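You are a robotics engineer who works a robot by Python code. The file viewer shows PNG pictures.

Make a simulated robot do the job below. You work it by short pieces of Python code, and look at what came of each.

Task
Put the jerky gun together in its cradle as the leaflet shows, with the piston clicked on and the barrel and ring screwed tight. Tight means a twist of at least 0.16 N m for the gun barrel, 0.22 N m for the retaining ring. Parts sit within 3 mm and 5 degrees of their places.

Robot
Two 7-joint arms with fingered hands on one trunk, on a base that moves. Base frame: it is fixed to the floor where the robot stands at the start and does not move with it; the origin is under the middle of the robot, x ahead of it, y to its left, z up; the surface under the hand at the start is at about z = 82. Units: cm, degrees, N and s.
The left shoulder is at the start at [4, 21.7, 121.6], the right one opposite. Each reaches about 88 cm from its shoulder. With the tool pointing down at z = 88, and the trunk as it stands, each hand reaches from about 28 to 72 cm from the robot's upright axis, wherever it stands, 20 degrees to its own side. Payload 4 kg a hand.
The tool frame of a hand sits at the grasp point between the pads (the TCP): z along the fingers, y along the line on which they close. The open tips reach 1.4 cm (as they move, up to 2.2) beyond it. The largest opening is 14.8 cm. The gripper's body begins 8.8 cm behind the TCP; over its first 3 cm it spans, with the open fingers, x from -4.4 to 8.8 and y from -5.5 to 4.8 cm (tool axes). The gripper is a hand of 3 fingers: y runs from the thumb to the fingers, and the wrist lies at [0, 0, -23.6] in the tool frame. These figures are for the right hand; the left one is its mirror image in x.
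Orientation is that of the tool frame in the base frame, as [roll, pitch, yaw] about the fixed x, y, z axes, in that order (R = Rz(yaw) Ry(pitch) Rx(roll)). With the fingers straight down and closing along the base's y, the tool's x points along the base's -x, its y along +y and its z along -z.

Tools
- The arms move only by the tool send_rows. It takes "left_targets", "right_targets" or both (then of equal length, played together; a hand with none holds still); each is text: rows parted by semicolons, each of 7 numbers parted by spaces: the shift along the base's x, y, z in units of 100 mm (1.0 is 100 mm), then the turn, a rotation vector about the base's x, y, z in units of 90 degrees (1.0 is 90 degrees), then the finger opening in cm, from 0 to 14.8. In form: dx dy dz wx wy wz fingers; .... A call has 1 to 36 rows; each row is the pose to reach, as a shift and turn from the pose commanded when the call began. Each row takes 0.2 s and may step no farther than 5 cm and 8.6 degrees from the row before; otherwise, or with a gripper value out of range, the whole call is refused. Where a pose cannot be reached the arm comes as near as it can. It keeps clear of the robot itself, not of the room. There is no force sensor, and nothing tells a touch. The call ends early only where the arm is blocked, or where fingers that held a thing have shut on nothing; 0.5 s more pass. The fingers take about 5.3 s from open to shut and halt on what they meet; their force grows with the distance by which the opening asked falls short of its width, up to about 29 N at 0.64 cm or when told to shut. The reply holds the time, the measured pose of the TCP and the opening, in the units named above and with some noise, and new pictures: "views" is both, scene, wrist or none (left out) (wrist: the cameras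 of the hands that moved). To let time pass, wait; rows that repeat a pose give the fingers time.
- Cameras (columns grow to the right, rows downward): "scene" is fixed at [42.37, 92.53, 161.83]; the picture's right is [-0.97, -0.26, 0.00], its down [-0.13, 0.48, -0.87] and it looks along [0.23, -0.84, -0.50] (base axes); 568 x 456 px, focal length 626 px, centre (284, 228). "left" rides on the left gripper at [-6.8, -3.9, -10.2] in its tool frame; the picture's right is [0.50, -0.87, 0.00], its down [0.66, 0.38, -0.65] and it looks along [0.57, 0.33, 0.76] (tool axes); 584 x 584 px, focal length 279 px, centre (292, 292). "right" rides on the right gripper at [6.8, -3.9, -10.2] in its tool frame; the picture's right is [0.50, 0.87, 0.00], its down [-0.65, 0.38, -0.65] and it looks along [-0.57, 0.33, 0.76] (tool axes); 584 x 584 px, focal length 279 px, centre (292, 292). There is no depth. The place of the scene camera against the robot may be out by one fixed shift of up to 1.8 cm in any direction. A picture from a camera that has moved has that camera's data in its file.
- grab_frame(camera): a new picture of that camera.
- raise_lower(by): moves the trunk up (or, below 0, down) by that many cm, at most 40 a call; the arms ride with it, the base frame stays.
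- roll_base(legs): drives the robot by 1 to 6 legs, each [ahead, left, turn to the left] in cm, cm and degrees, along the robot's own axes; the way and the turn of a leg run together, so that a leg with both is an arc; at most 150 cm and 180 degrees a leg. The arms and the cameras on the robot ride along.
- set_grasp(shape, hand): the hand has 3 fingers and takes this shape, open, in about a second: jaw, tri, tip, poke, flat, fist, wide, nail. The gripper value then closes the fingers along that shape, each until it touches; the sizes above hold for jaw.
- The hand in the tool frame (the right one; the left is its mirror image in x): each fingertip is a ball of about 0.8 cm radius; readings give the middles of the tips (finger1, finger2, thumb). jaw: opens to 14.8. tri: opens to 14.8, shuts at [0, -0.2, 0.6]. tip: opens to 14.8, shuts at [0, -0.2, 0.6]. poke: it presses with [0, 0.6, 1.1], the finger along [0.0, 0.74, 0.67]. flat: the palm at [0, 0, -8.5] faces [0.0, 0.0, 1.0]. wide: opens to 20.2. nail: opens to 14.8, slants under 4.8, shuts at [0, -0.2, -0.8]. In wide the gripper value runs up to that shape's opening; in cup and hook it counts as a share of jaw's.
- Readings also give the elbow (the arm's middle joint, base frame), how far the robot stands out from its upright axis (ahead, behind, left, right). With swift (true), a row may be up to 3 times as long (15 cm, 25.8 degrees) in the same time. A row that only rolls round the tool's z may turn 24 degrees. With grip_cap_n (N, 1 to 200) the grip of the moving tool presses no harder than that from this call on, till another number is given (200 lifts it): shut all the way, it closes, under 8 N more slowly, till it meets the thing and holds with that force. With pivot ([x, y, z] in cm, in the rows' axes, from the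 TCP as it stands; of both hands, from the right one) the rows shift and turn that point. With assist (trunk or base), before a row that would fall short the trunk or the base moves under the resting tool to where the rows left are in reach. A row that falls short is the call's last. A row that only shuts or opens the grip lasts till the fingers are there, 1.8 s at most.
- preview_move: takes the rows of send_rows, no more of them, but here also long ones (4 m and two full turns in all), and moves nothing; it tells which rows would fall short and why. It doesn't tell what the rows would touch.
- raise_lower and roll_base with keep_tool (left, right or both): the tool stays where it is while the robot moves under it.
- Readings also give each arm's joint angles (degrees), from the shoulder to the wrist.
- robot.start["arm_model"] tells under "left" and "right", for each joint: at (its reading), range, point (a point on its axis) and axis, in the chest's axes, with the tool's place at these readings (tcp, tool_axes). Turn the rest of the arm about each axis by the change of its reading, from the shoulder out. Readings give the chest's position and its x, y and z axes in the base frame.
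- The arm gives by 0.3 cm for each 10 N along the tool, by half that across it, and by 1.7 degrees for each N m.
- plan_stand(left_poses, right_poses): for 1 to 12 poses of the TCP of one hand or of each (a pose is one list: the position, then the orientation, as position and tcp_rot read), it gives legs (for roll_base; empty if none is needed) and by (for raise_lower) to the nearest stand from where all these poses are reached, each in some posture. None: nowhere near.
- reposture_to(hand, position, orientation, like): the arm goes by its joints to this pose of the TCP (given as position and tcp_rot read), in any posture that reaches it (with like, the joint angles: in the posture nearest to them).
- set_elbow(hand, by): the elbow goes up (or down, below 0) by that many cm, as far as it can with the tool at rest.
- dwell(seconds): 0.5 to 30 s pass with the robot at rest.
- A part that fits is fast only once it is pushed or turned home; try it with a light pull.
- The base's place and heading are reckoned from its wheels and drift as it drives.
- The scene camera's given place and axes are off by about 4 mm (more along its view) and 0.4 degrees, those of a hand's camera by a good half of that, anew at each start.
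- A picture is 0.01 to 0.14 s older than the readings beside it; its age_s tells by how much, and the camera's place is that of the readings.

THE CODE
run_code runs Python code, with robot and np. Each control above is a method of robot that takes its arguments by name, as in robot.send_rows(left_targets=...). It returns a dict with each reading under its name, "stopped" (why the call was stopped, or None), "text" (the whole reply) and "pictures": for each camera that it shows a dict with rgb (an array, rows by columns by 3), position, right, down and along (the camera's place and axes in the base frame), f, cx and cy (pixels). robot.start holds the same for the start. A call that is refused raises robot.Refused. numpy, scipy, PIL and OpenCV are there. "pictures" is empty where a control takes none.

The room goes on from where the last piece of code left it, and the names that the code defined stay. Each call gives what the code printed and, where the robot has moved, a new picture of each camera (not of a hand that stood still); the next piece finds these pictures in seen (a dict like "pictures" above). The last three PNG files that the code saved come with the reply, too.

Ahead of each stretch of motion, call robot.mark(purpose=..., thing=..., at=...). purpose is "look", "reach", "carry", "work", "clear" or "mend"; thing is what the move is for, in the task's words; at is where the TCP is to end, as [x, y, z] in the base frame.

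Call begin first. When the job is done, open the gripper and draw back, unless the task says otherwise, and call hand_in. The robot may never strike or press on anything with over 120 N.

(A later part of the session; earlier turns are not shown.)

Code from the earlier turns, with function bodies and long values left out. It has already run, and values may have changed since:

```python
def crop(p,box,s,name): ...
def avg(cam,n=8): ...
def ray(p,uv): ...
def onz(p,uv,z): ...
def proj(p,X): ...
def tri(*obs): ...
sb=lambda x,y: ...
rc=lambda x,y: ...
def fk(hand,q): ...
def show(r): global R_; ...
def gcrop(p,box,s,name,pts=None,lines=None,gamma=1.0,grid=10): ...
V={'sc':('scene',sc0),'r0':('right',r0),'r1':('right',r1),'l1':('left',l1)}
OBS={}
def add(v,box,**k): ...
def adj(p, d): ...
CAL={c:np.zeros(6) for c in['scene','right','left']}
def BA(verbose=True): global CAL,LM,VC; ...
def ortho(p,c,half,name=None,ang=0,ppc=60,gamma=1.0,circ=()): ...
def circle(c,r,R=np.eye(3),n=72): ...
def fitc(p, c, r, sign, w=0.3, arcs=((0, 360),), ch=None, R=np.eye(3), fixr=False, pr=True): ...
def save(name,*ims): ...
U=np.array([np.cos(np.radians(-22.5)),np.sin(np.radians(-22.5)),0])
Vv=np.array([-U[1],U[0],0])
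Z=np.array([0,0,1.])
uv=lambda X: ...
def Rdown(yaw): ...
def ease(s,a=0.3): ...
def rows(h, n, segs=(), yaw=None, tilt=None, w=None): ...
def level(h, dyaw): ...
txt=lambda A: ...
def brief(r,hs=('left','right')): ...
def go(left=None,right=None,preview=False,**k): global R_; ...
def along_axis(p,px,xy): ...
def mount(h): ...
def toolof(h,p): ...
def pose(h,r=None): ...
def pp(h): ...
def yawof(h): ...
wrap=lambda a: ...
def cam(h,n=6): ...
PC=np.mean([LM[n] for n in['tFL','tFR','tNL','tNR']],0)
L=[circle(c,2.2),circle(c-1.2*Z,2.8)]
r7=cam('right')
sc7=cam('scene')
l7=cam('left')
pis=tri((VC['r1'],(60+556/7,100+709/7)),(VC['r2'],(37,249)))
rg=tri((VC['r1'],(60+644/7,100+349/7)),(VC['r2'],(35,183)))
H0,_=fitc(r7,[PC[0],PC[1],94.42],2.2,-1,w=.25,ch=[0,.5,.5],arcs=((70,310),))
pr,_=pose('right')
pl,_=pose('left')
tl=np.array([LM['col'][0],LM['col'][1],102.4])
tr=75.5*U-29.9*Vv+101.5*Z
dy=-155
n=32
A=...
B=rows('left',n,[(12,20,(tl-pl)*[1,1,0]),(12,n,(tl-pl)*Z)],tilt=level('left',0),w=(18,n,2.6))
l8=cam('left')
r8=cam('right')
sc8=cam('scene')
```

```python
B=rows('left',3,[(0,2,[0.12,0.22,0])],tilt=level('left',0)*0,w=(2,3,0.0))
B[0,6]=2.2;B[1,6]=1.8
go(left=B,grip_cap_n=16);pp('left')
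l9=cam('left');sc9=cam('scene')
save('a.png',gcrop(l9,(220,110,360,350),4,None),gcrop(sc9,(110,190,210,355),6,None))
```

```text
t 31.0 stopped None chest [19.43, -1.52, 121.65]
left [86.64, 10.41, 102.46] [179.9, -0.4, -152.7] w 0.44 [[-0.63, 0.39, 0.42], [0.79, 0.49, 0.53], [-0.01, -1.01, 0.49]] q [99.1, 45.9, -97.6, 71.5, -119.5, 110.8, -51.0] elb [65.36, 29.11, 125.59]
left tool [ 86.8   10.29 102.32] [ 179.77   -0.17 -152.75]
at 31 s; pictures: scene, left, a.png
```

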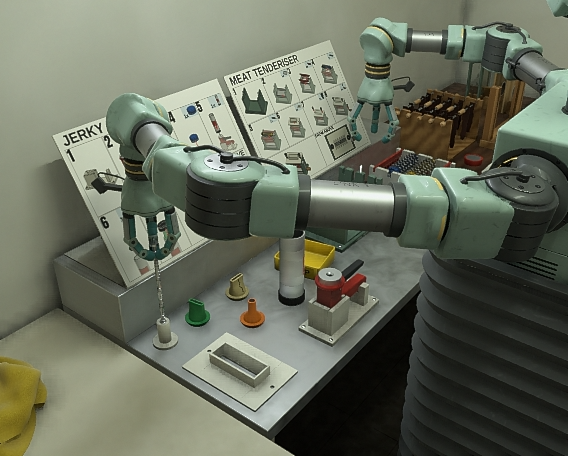

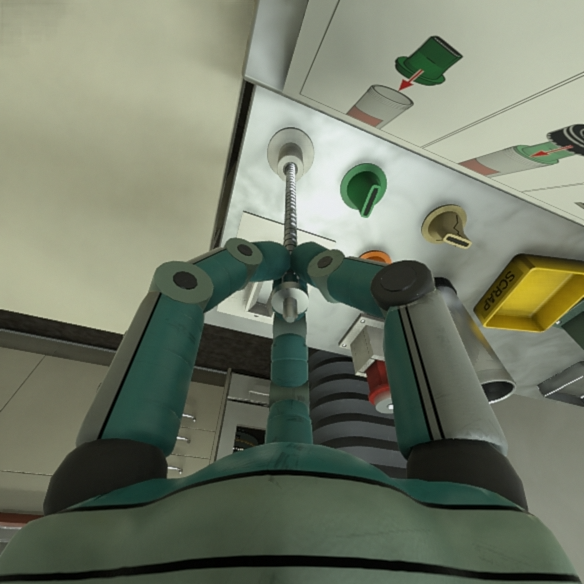

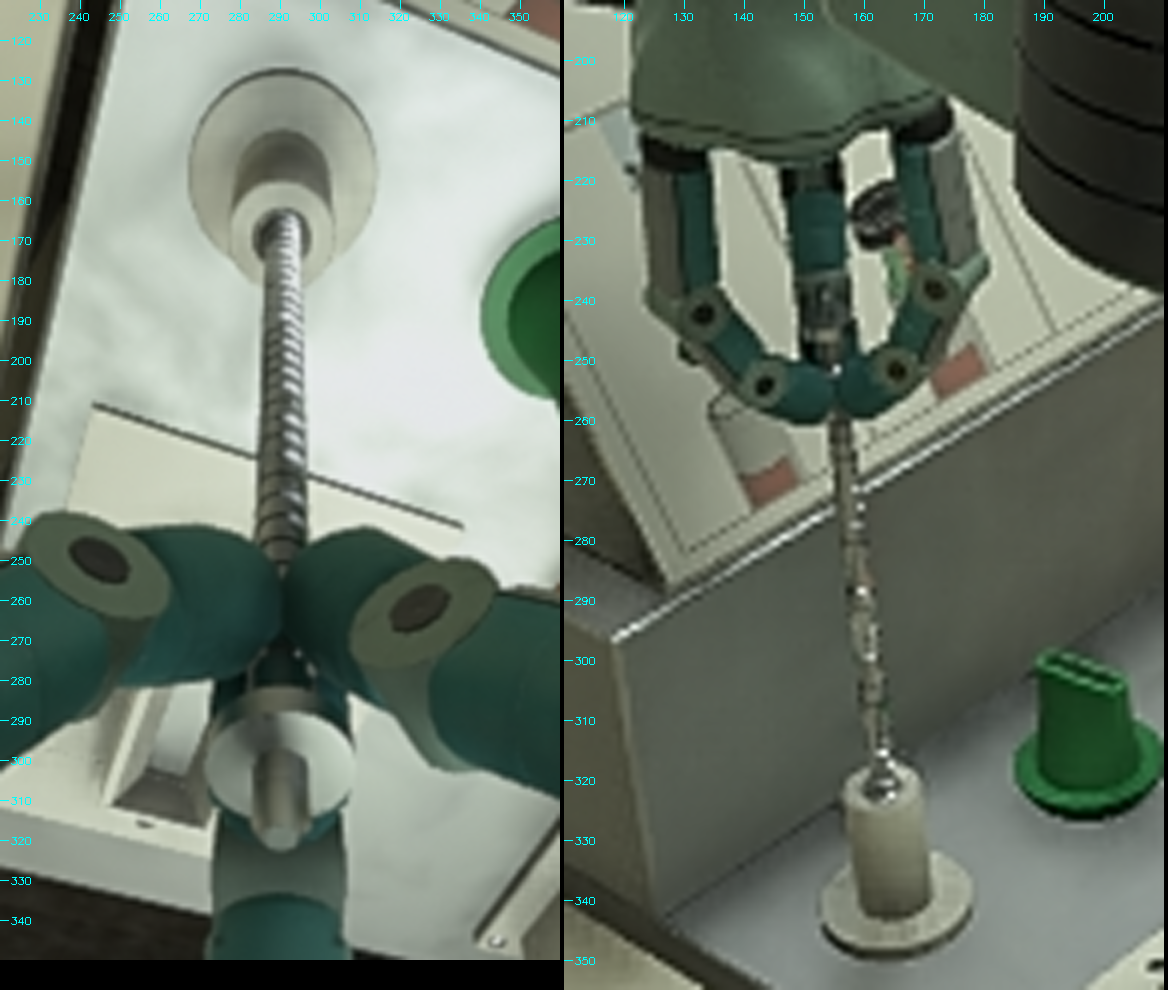

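```python
robot.mark(purpose="carry",thing="plunger rod",at=[57.7,-2.2,103])
go(left=rows('left',9,[(0,9,7.5*Z)]));pp('left')
l10=cam('left');sc10=cam('scene')
save('a.png',gcrop(l10,(250,100,330,330),4,None),gcrop(sc10,(110,170,210,355),6,None))
```

```text
t 33.3 stopped None chest [19.42, -1.52, 121.65]
left [86.71, 10.23, 110.02] [179.9, -0.4, -152.7] w 0.45 [[-0.63, 0.39, 0.42], [0.79, 0.49, 0.53], [-0.01, -1.01, 0.49]] q [108.3, 43.8, -100.9, 67.6, -119.0, 119.3, -57.5] elb [64.82, 27.95, 130.07]
left tool [ 86.67  10.3  109.84] [ 179.87   -0.26 -152.72]
at 33 s; pictures: scene, left, a.png
```

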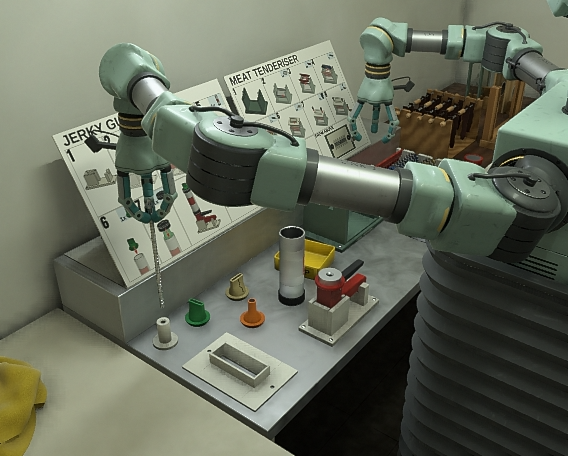

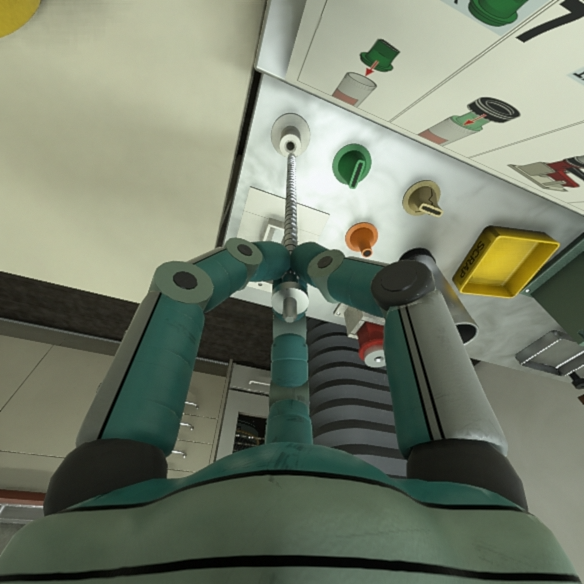

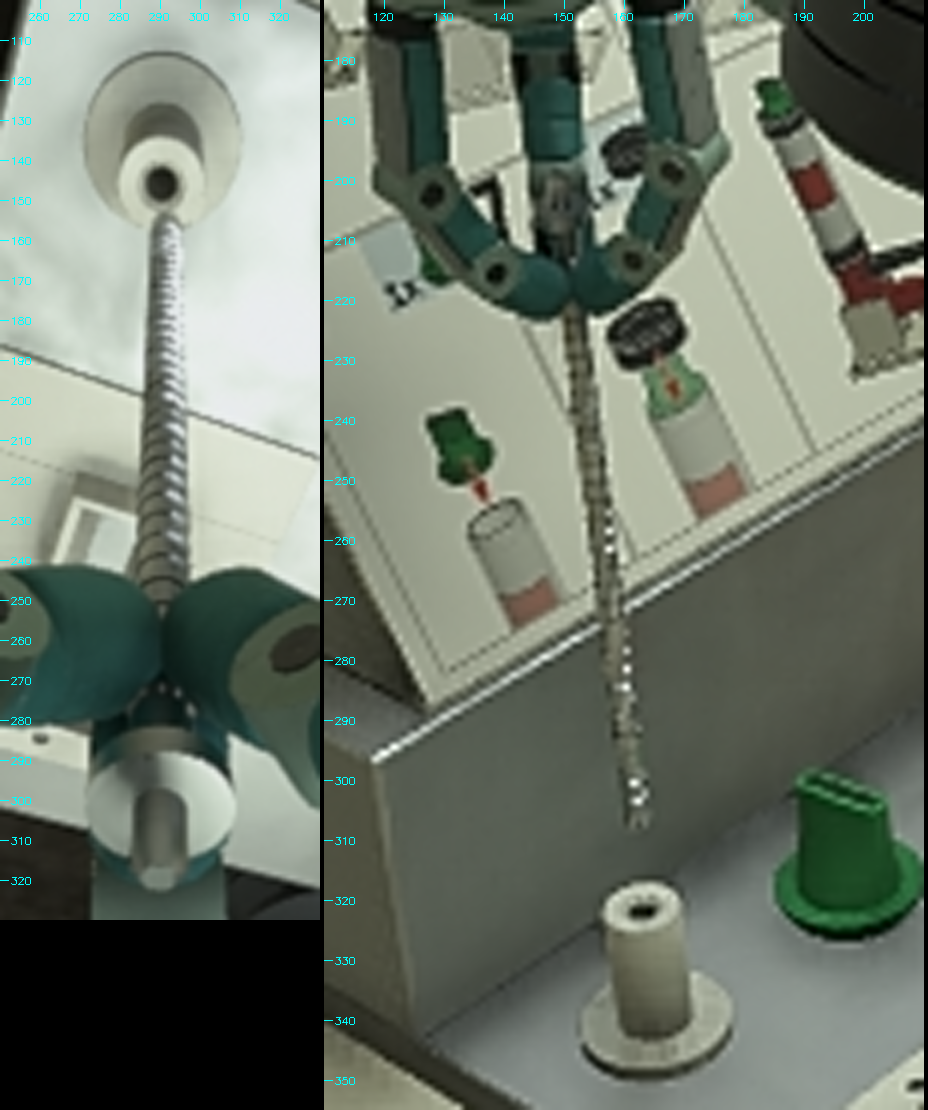

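```python
tip=tri((l10,(250+166/4,100+222/4)),(sc10,(110+(639-324)/6,170+824/6)));print(tip)
pl,Rl=pose('left');off=tip[0]-pl;print('tip from tool',off)
H0=np.array([57.70,-2.23,94.40])
tl=H0+1.3*Z-off
n=18
B=rows('left',n,[(0,11,(tl-pl)*Z),(0,n,(tl-pl)*[1,1,0])])
go(left=B,preview=True)
go(left=B);pp('left')
l11=cam('left');sc11=cam('scene');r11=cam('right')
save('a.png',gcrop(l11,(250,100,330,200),8,None,pts=[H0]),gcrop(sc11,(305,210,355,300),9,None,pts=[H0]))
```

```text
(array([86.53, 10.1 , 90.12]), [0.11, 0.11])
tip from tool [ -0.13781335  -0.20267218 -19.71947223]
every row is in reach
left fingertips at the last pose, as now bent (base frame): [[58.3, -1.3, 115.0], [56.9, -2.0, 115.0], [58.3, -2.8, 115.0]]
t 38.1 stopped None chest [19.29, -1.61, 121.6]
left [57.8, -2.09, 115.64] [179.9, -0.4, -152.7] w 0.45 [[-0.63, 0.39, 0.42], [0.79, 0.49, 0.53], [-0.01, -1.01, 0.49]] q [107.7, 36.7, -75.0, 122.2, -110.3, 129.3, 3.7] elb [65.59, 23.99, 132.12]
left tool [ 58.03  -2.02 115.56] [ 179.85   -0.15 -152.67]
at 38 s; pictures: scene, left, a.png
```

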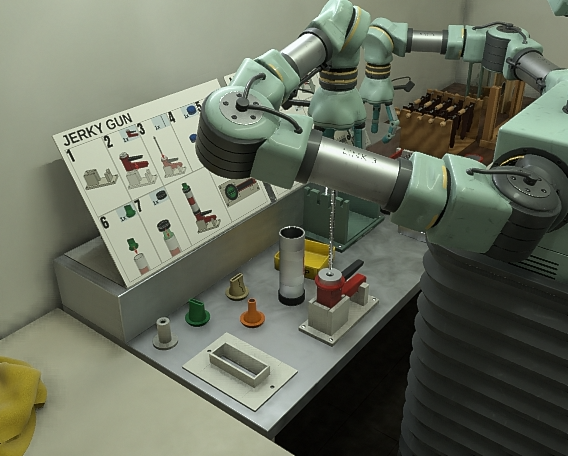

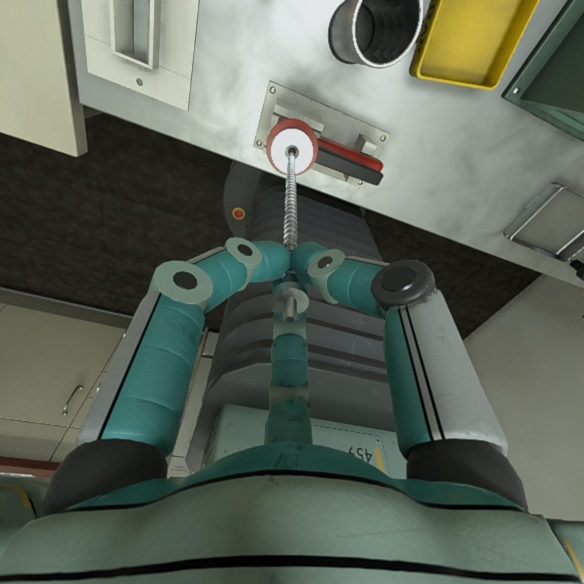

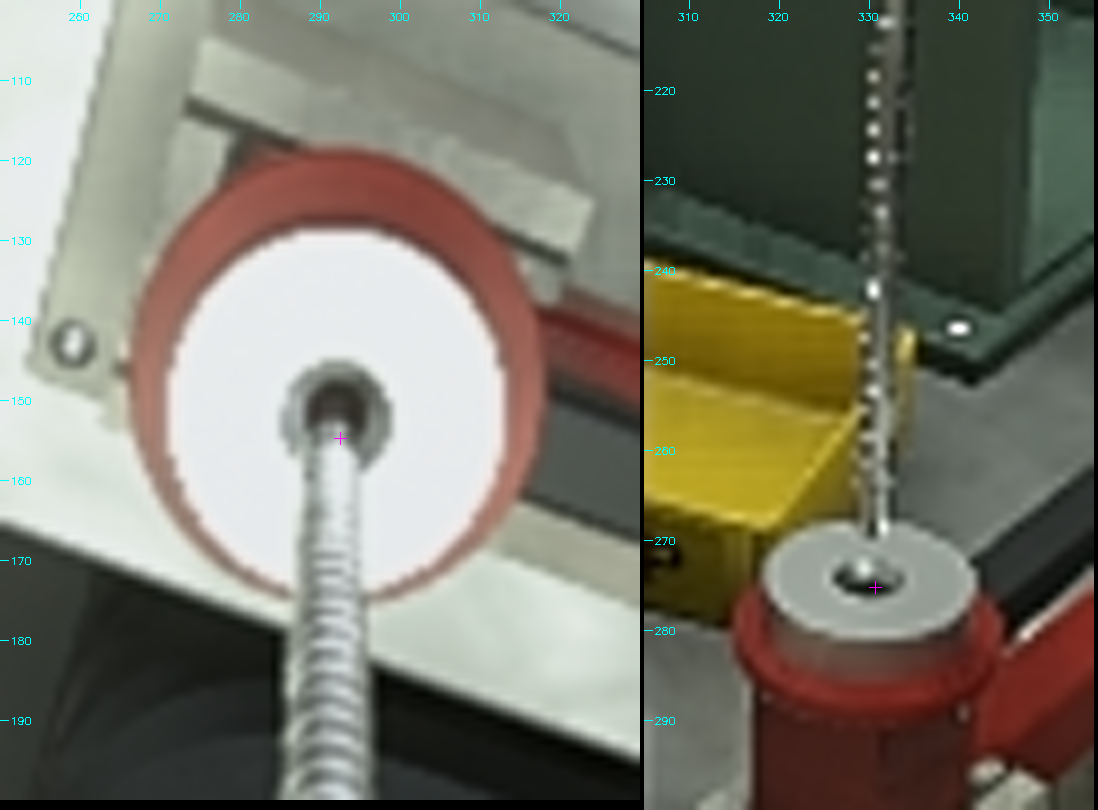

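```python
hole=tri((l11,(250+336/8,100+415/8)),(sc11,(305+(869-644)/9,210+578/9)))
tip=tri((l11,(250+166/4,100+222/4)),(sc11,(305+(874-644)/9,210+528/9)))
print(hole,tip,tip[0]-hole[0])
d=(hole[0]-tip[0])*[1,1,0]
assert np.linalg.norm(d)<0.4
go(left=rows('left',9,[(0,2,d),(0,9,-4.0*Z)]));pp('left')
l12=cam('left');sc12=cam('scene')
save('a.png',gcrop(l12,(250,110,330,330),4,None),gcrop(sc12,(305,210,355,300),9,None))
```

```text
(array([57.93, -2.21, 94.57]), [0.1, 0.1]) (array([57.9 , -2.17, 95.84]), [0.13, 0.13]) [-0.03  0.04  1.27]
t 40.3 stopped None chest [19.3, -1.6, 121.6]
left [57.94, -2.07, 111.68] [179.8, -0.3, -152.7] w 0.51 [[-0.74, 0.43, 0.51], [0.79, 0.49, 0.53], [-0.04, -0.84, 0.54]] q [102.7, 37.4, -76.4, 125.9, -113.3, 125.7, 7.3] elb [66.08, 23.79, 129.04]
left tool [ 58.04  -2.15 111.56] [ 179.88   -0.18 -152.65]
at 40 s; pictures: scene, left, a.png
```

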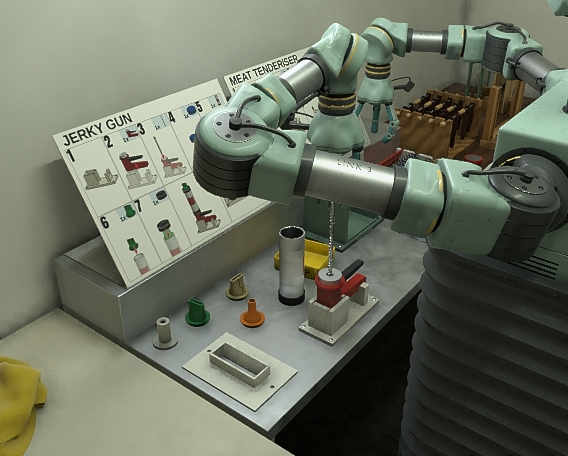

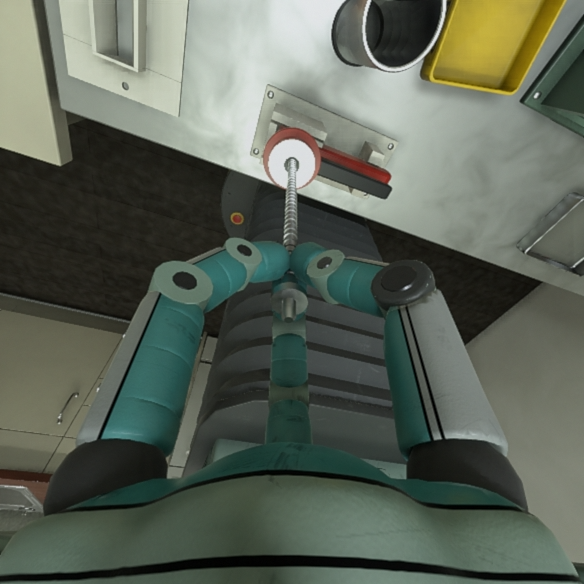

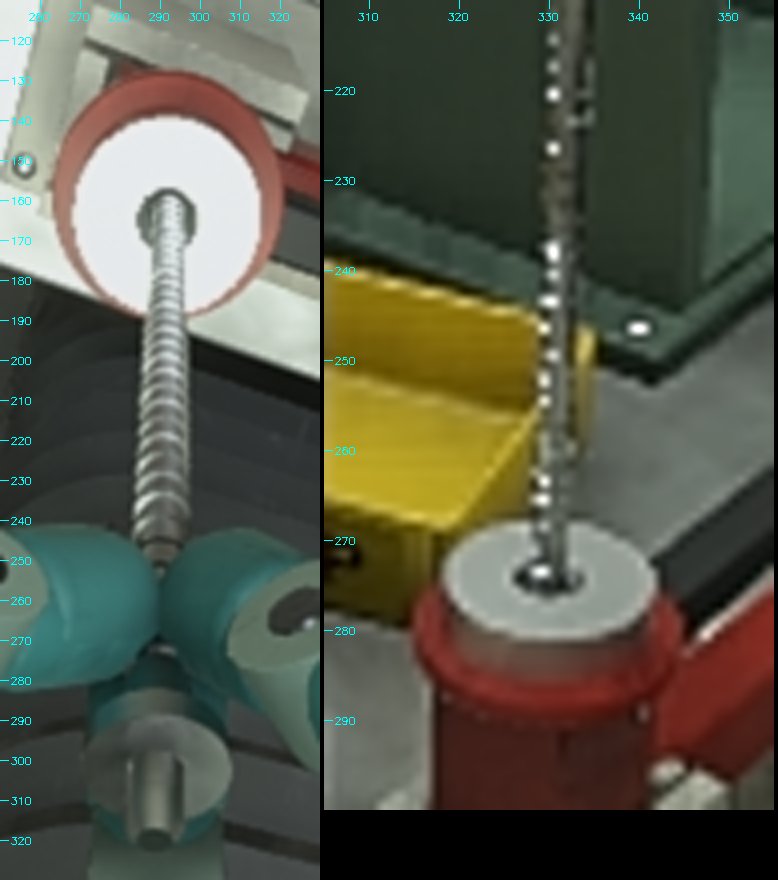

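```python
go(left=rows('left',9,[(0,9,np.array([-0.06,-0.03,-6.7]))]));pp('left')
l13=cam('left');sc13=cam('scene')
save('a.png',gcrop(l12,(250,110,330,330),4,None),gcrop(l13,(230,110,350,330),4,None),gcrop(sc13,(305,210,355,300),9,None))
```

```text
t 42.6 stopped None chest [19.33, -1.52, 121.61]
left [57.73, -2.11, 104.8] [179.9, -0.3, -152.7] w 0.51 [[-0.74, 0.43, 0.51], [0.79, 0.49, 0.53], [-0.04, -0.84, 0.54]] q [93.6, 38.2, -78.9, 130.5, -120.8, 121.4, 11.5] elb [66.5, 24.43, 123.96]
left tool [ 57.92  -2.01 104.58] [ 179.89   -0.2  -152.73]
at 43 s; pictures: scene, left, a.png
```

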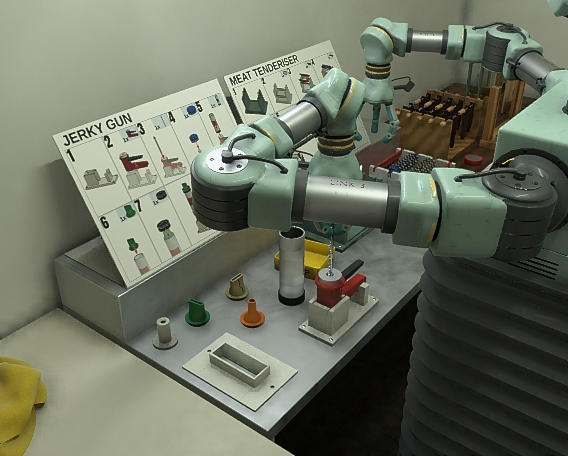

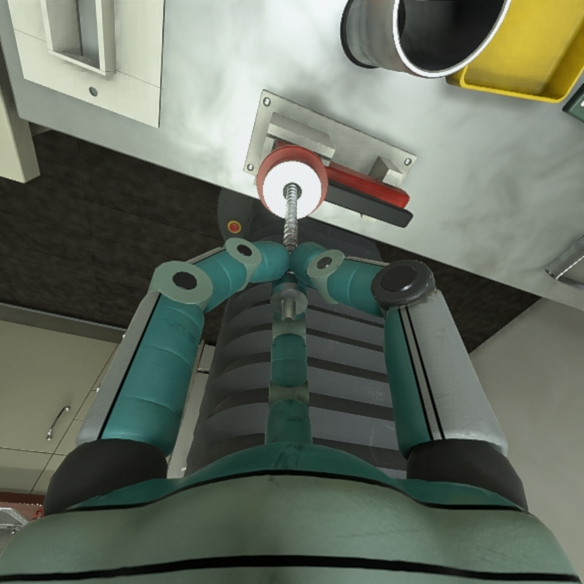

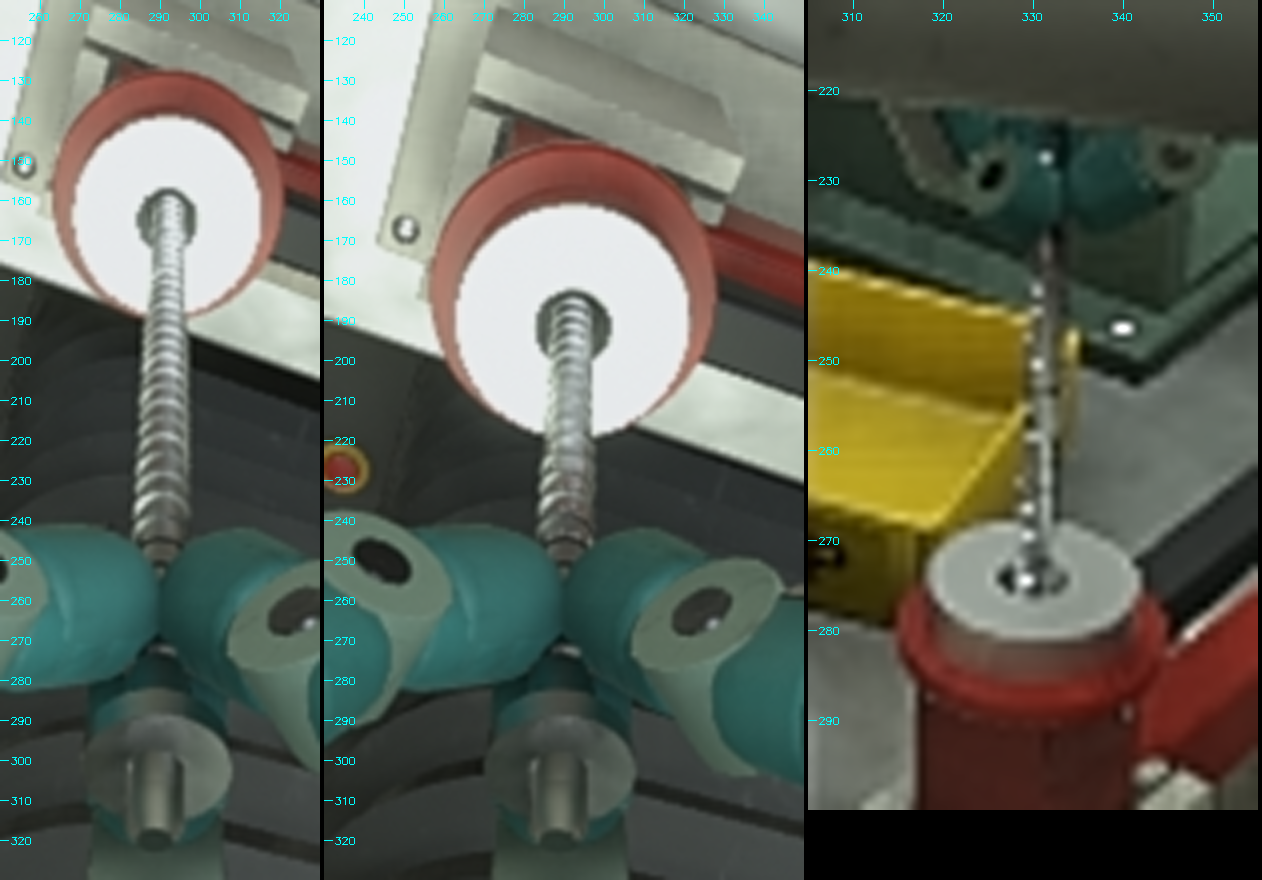

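```python
go(left=rows('left',6,[(0,6,np.array([0,-0.05,-2.2]))]));pp('left')
l14=cam('left');sc14=cam('scene')
save('a.png',gcrop(l13,(250,110,330,330),4,None),gcrop(l14,(230,110,350,330),4,None),gcrop(sc14,(305,210,355,300),9,None))
gcrop(r11,(150,0,450,330),3.5,'b.png',gamma=.6,grid=20,pts=[LM['g2'],LM['g1']])
gcrop(r11,(500,280,584,480),5,'c.png',gamma=.7,pts=[LM[n] for n in['sA','sD','fF','fN','bt']])
```

```text
t 44.0 stopped None chest [19.34, -1.52, 121.61]
left [57.63, -2.11, 102.75] [179.8, -0.3, -152.6] w 0.51 [[-0.72, 0.45, 0.43], [0.79, 0.49, 0.53], [-0.04, -0.84, 0.54]] q [91.1, 38.2, -80.4, 131.5, -123.2, 119.7, 13.0] elb [66.58, 24.07, 122.66]
left tool [ 57.84  -2.18 102.69] [ 179.83   -0.26 -152.67]
at 44 s; pictures: scene, left, a.png, b.png, c.png
```

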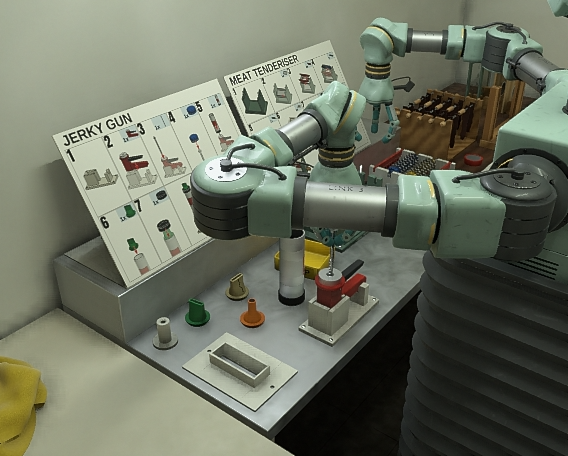

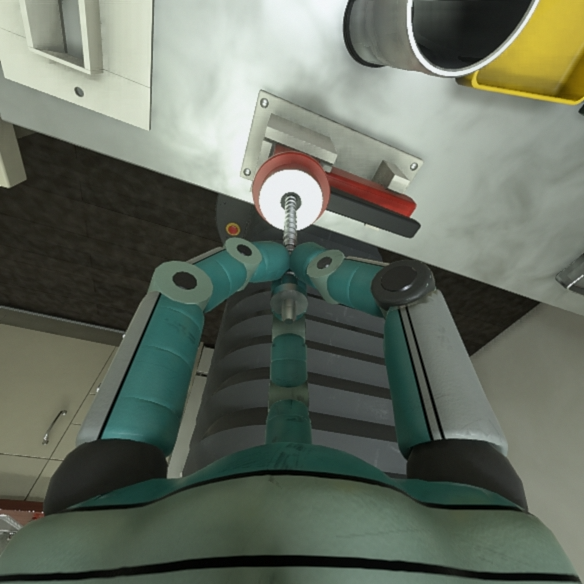

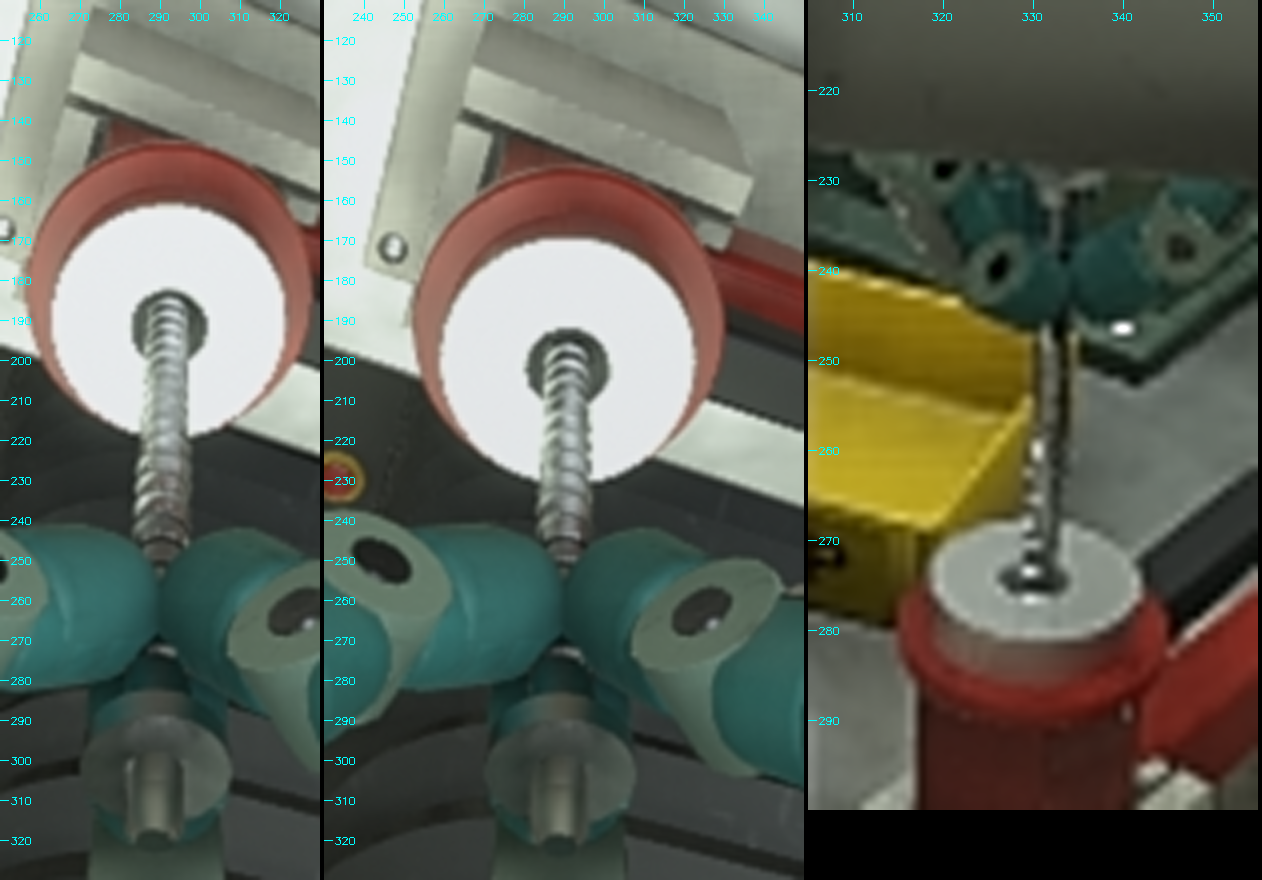

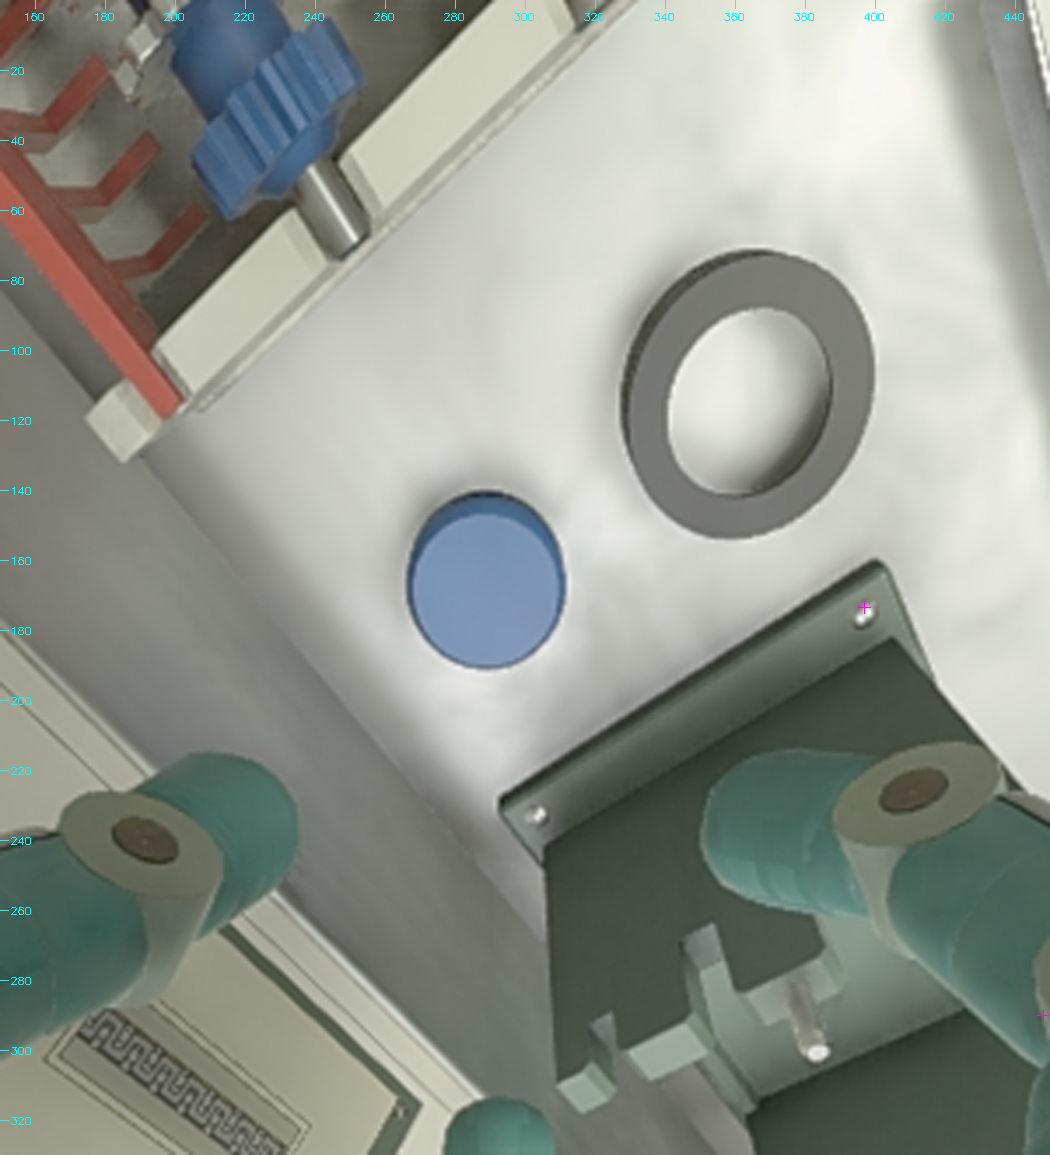

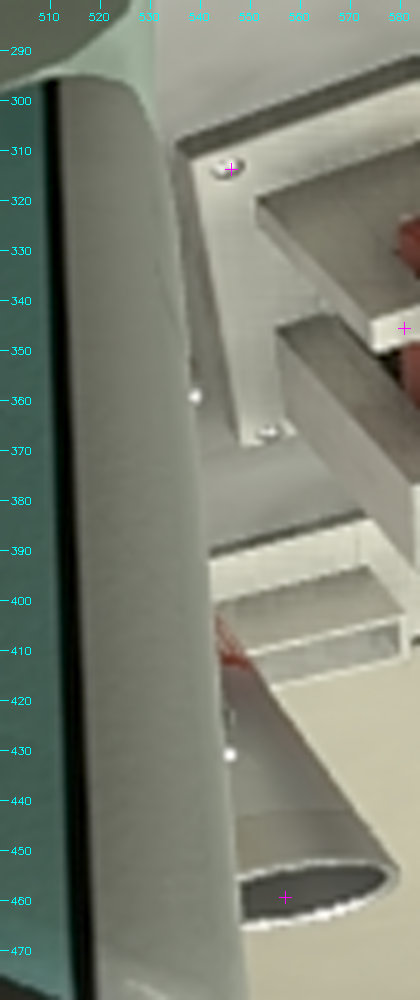

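```python
robot.mark(purpose="clear",thing="plunger rod",at=[83.2,2.4,116])
go(left=rows('left',1,w=(0,1,3.2)));pp('left')
l15=cam('left')
add('r8',(150,0,3.5),pis=(487,592),rng=(750,402),g2=(864,616))
add('r8',(500,280,5),sA=(227,168),sB=(268,433))
V['r8']=('right',avg('right'))
add('r1',(60,100,7),pis=(557,709),rng=(644,350)); add('r2',(0,120,6),rng=(222,393))
BA(False)
print(LM['pis'],uv(LM['pis']),LM['rng'],uv(LM['rng']))
p=VC['r8']
cp,rp=fitc(p,LM['pis'],1.85,-1,w=.15,ch=[1,0,0])
fitc(p,LM['rng'],1.9,-1,w=.2);fitc(p,LM['rng'],2.9,1,w=.2,arcs=((0,200),))
fitc(VC['r1'],LM['rng'],1.9,-1,w=.2,arcs=((30,200),));fitc(VC['r2'],LM['rng'],1.9,-1,w=.2,arcs=((30,200),))
q=lambda x,y:(150+x/3.5,y/3.5)
print('ledge foot',uv(onz(p,q(150,465),82.05)),uv(onz(p,q(520,910),82.05)),'ledge top',uv(onz(p,q(0,620),93.0)),uv(onz(p,q(480,1095),93.0)))
print('frame wall',uv(onz(p,q(893,637),82.85)),uv(onz(p,q(546,845),82.85)),'rack',uv(onz(p,q(205,412),82.3)))
X=tri((p,q(345,235)),(VC['r1'],(218/3.5,583/3.5)));print('rack axle',X,uv(X[0]))
L=[circle(cp,rp),circle(cp-1.0*Z,2.0),circle([cp[0],cp[1],82.1],2.0)]
save('a.png',gcrop(l15,(230,160,350,340),4,None),gcrop(VC['r2'],(0,215,85,280),8,None,lines=L,gamma=.5))
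save('b.png',gcrop(VC['r1'],(118,175,168,222),12,None,lines=L,gamma=.5),gcrop(p,(260,135,320,197),10,None,lines=L,gamma=.6))
```

```text
t 45.3 stopped None chest [19.32, -1.52, 121.61]
left [57.65, -2.08, 102.52] [179.8, -0.4, -152.7] w 3.1 [[-2.1, 1.18, 0.64], [1.97, 1.1, 0.68], [0.01, -2.4, 0.56]] q [91.0, 38.2, -80.6, 131.3, -123.4, 119.6, 12.9] elb [67.01, 24.08, 122.56]
left tool [ 57.84  -2.25 102.48] [ 179.85   -0.21 -152.65]
rms px 1.15 worst [(('r8', 'sA'), [14.7, -1.8]), (('r8', 'g2'), [-7.2, 1.5]), (('r1', 'pis'), [0.2, 3.3]), (('r1', 'g2'), [-0.1, -1.5])]
scene [ 0.46  1.51 -0.1  -0.18  0.3  -0.09]
right [-0.14 -0.31 -0.07 -0.25 -0.09  0.29]
left [ 0.16  0.04 -0.62 -0.09  0.    0.18]
[ 58.28330487 -55.91512694  85.38707386] [ 75.24 -29.35  85.39] [ 51.33963041 -53.3862855   84.14871811] [ 67.86 -29.68  84.15]
  circle [ 58.381 -55.897  85.387] r 1.864 med err 0.007 n 180
  circle [ 51.397 -53.391  84.149] r 1.91 med err 0.012 n 142
  circle [ 51.394 -53.326  84.149] r 2.928 med err 0.004 n 100
  circle [ 51.486 -53.416  84.149] r 1.927 med err 0.007 n 83
  circle [ 51.369 -53.412  84.149] r 1.88 med err 0.009 n 60
ledge foot [ 82.11 -35.63  82.05] [ 80.28 -18.08  82.05] ledge top [ 82.17 -35.38  93.  ] [ 80.64 -20.09  93.  ]
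frame wall [ 66.01 -21.79  82.85] [ 78.   -20.5   82.85] rack [ 79.94 -35.87  82.3 ]
rack axle (array([ 53.88, -62.64,  87.59]), [0.43, 0.43]) [ 73.75 -37.25  87.59]
at 45 s; pictures: scene, left, a.png, b.png
```

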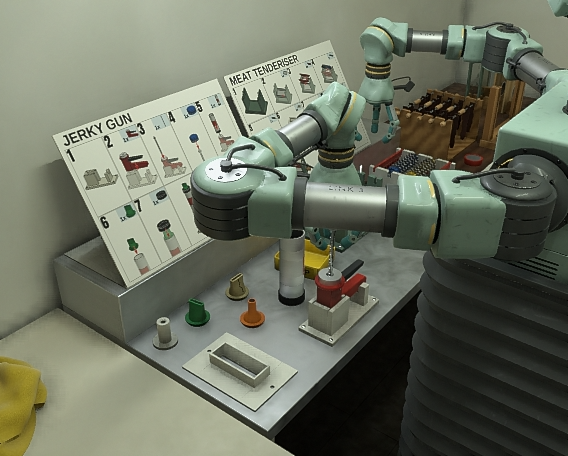

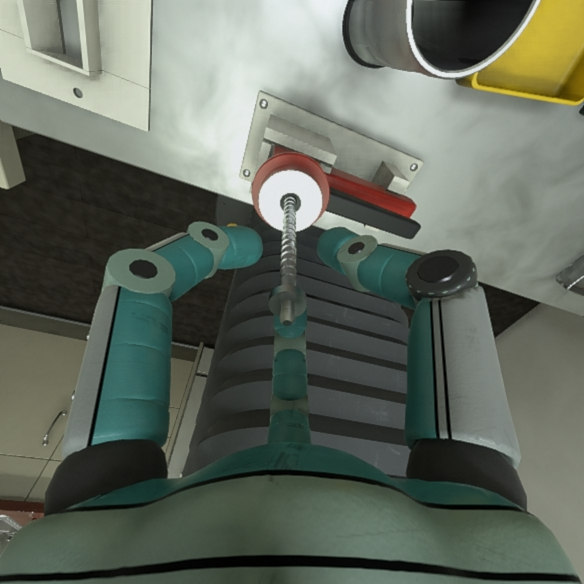

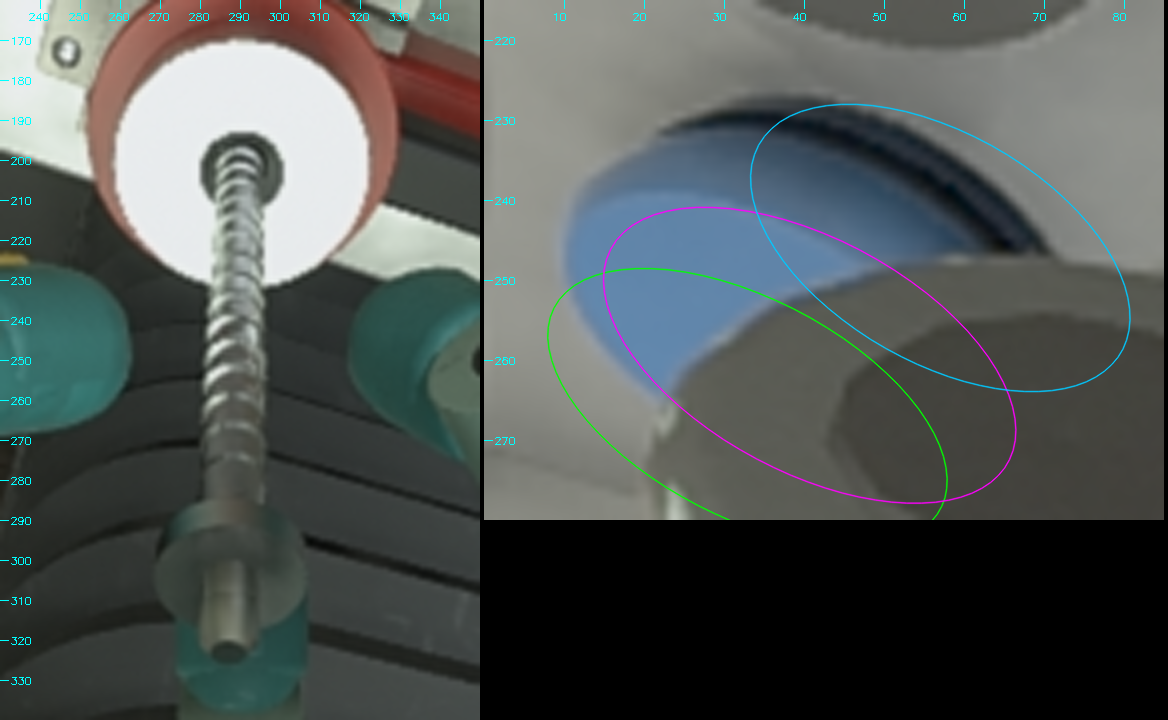

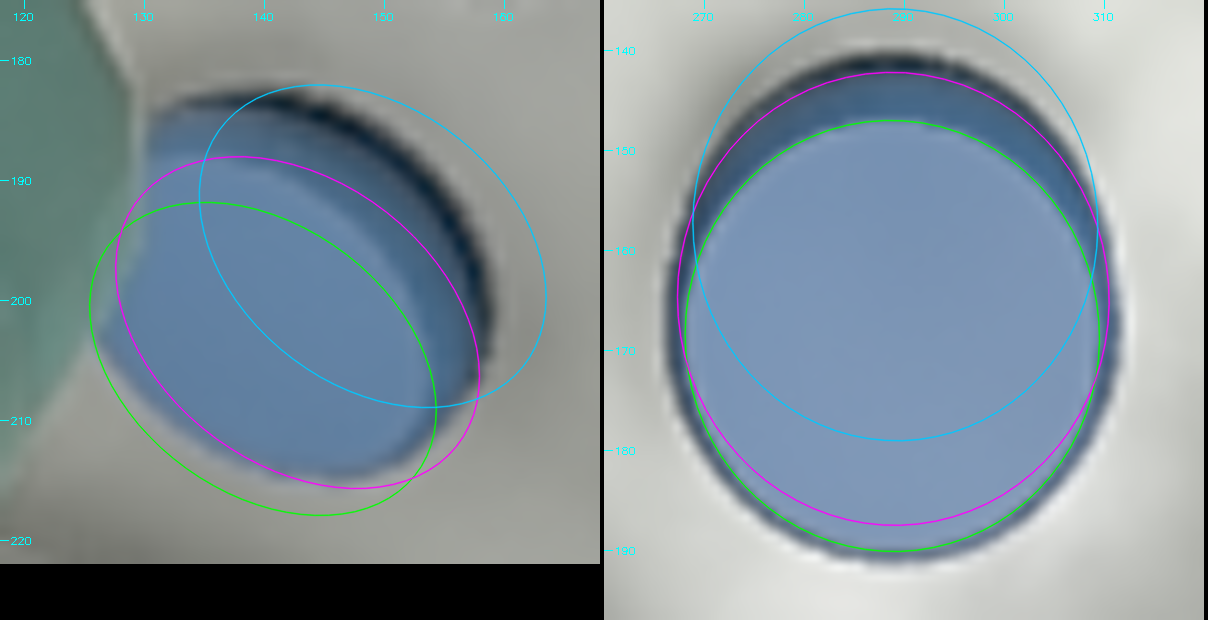

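```python
for p in[r8,r11,adj(V['r8'][1],CAL['right'])]:
    print(np.round(p['position'],2),np.round(p['right'],4),np.round(p['along'],4))
brief(R_)
for k in[k for k in OBS if k[1] in('pis','rng')]: print(k,OBS.pop(k))
BA()
save('a.png',gcrop(r8,(0,0,584,584),1,None,grid=0),gcrop(V['r8'][1],(0,0,584,584),1,None,grid=0))
```

```text
[ 51.6  -60.82 111.37] [-0.5361  0.8442 -0.0044] [ 0.5531  0.3473 -0.7572]
[ 51.59 -60.8  111.45] [-0.5381  0.8429 -0.0032] [ 0.5514  0.3491 -0.7576]
[ 51.51 -60.92 111.5 ] [-0.5368  0.8437 -0.0011] [ 0.5525  0.3505 -0.7563]
t 45.3 stopped None chest [19.32, -1.52, 121.61]
left [57.65, -2.08, 102.52] [179.8, -0.4, -152.7] w 3.1 [[-2.1, 1.18, 0.64], [1.97, 1.1, 0.68], [0.01, -2.4, 0.56]] q [91.0, 38.2, -80.6, 131.3, -123.4, 119.6, 12.9] elb [67.01, 24.08, 122.56]
right [58.37, -56.41, 101.36] [-179.7, -0.1, -177.3] w 6.04 [[3.27, 1.89, 0.55], [-3.31, 1.82, 0.59], [-0.06, -3.81, 0.59]] q [97.5, 46.6, -96.3, 75.1, -120.8, 110.1, 57.5] elb [29.78, -55.98, 124.57]
('r8', 'pis') (289.1428571428571, 169.14285714285714)
('r8', 'rng') (364.2857142857143, 114.85714285714286)
('r1', 'pis') (139.57142857142856, 201.28571428571428)
('r1', 'rng') (152.0, 150.0)
('r2', 'rng') (37.0, 185.5)
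rms px 1.144 worst [(('r8', 'sA'), [13.4, -1.9]), (('r8', 'g2'), [-8.4, 4.1]), (('r1', 'g2'), [-0.1, -1.3]), (('sc', 'g1'), [1.2, -0.4])]
scene [ 0.52  1.7   0.04 -0.09  0.3  -0.13]
right [-0.13 -0.22  0.04 -0.08  0.03  0.24]
left [ 0.19  0.07 -0.56 -0.09  0.03  0.19]
r0 [ 0.42 -0.04 -0.18  0.01  0.03 -0.18]
r1 [-0.02 -0.04 -0.02  0.11 -0.21  0.14]
l1 [-0.   -0.01 -0.   -0.   -0.03 -0.01]
r2 [ 0.03 -0.   -0.   -0.    0.05  0.  ]
l2 [ 0.01  0.01 -0.   -0.01  0.04  0.03]
r5 [-0.   -0.01  0.01  0.01 -0.1   0.09]
r8 [-0.02  0.05  0.01 -0.15  4.07 -3.8 ]
bc1 [ 47.09 -35.37  82.27]
bc2 [ 48.46 -31.93  82.41]
bh [ 49.27 -34.31  90.92]
bt [67.07 -9.65 97.96]
col [ 86.7   10.05 103.98]
fF [ 55.93 -11.95  87.63]
fN [ 52.09 -10.31  87.69]
g1 [ 60.36 -30.48  83.49]
g2 [ 53.22 -47.12  83.5 ]
gn [83.16  2.29 86.56]
h1 [63.68 16.54 82.49]
h2 [77.53 10.7  82.46]
hol [86.72  9.95 87.07]
mc1 [60.34 -0.89 91.09]
mc2 [58.94 -4.32 91.16]
mc3 [57.45  0.12 90.9 ]
mh [58.12 -2.08 99.8 ]
nc1 [ 50.8  -30.67  82.28]
nh [ 52.89 -29.58  90.94]
nt [ 56.9  -19.03  88.1 ]
ot [72.52 -0.1  87.23]
p1 [60.36 11.43 82.45]
p2 [76.19  4.77 82.46]
p3 [65.02 22.4  82.48]
sA [ 50.13 -12.32  83.08]
sB [56.22  2.4  83.08]
sC [62.12 -0.03 83.08]
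sD [ 55.97 -14.8   83.08]
tFL [61.36 -0.57 88.82]
tFR [59.06 -6.09 88.79]
tNL [56.4   1.46 88.86]
tNR [54.15 -4.02 88.76]
at 45 s; pictures: a.png
```

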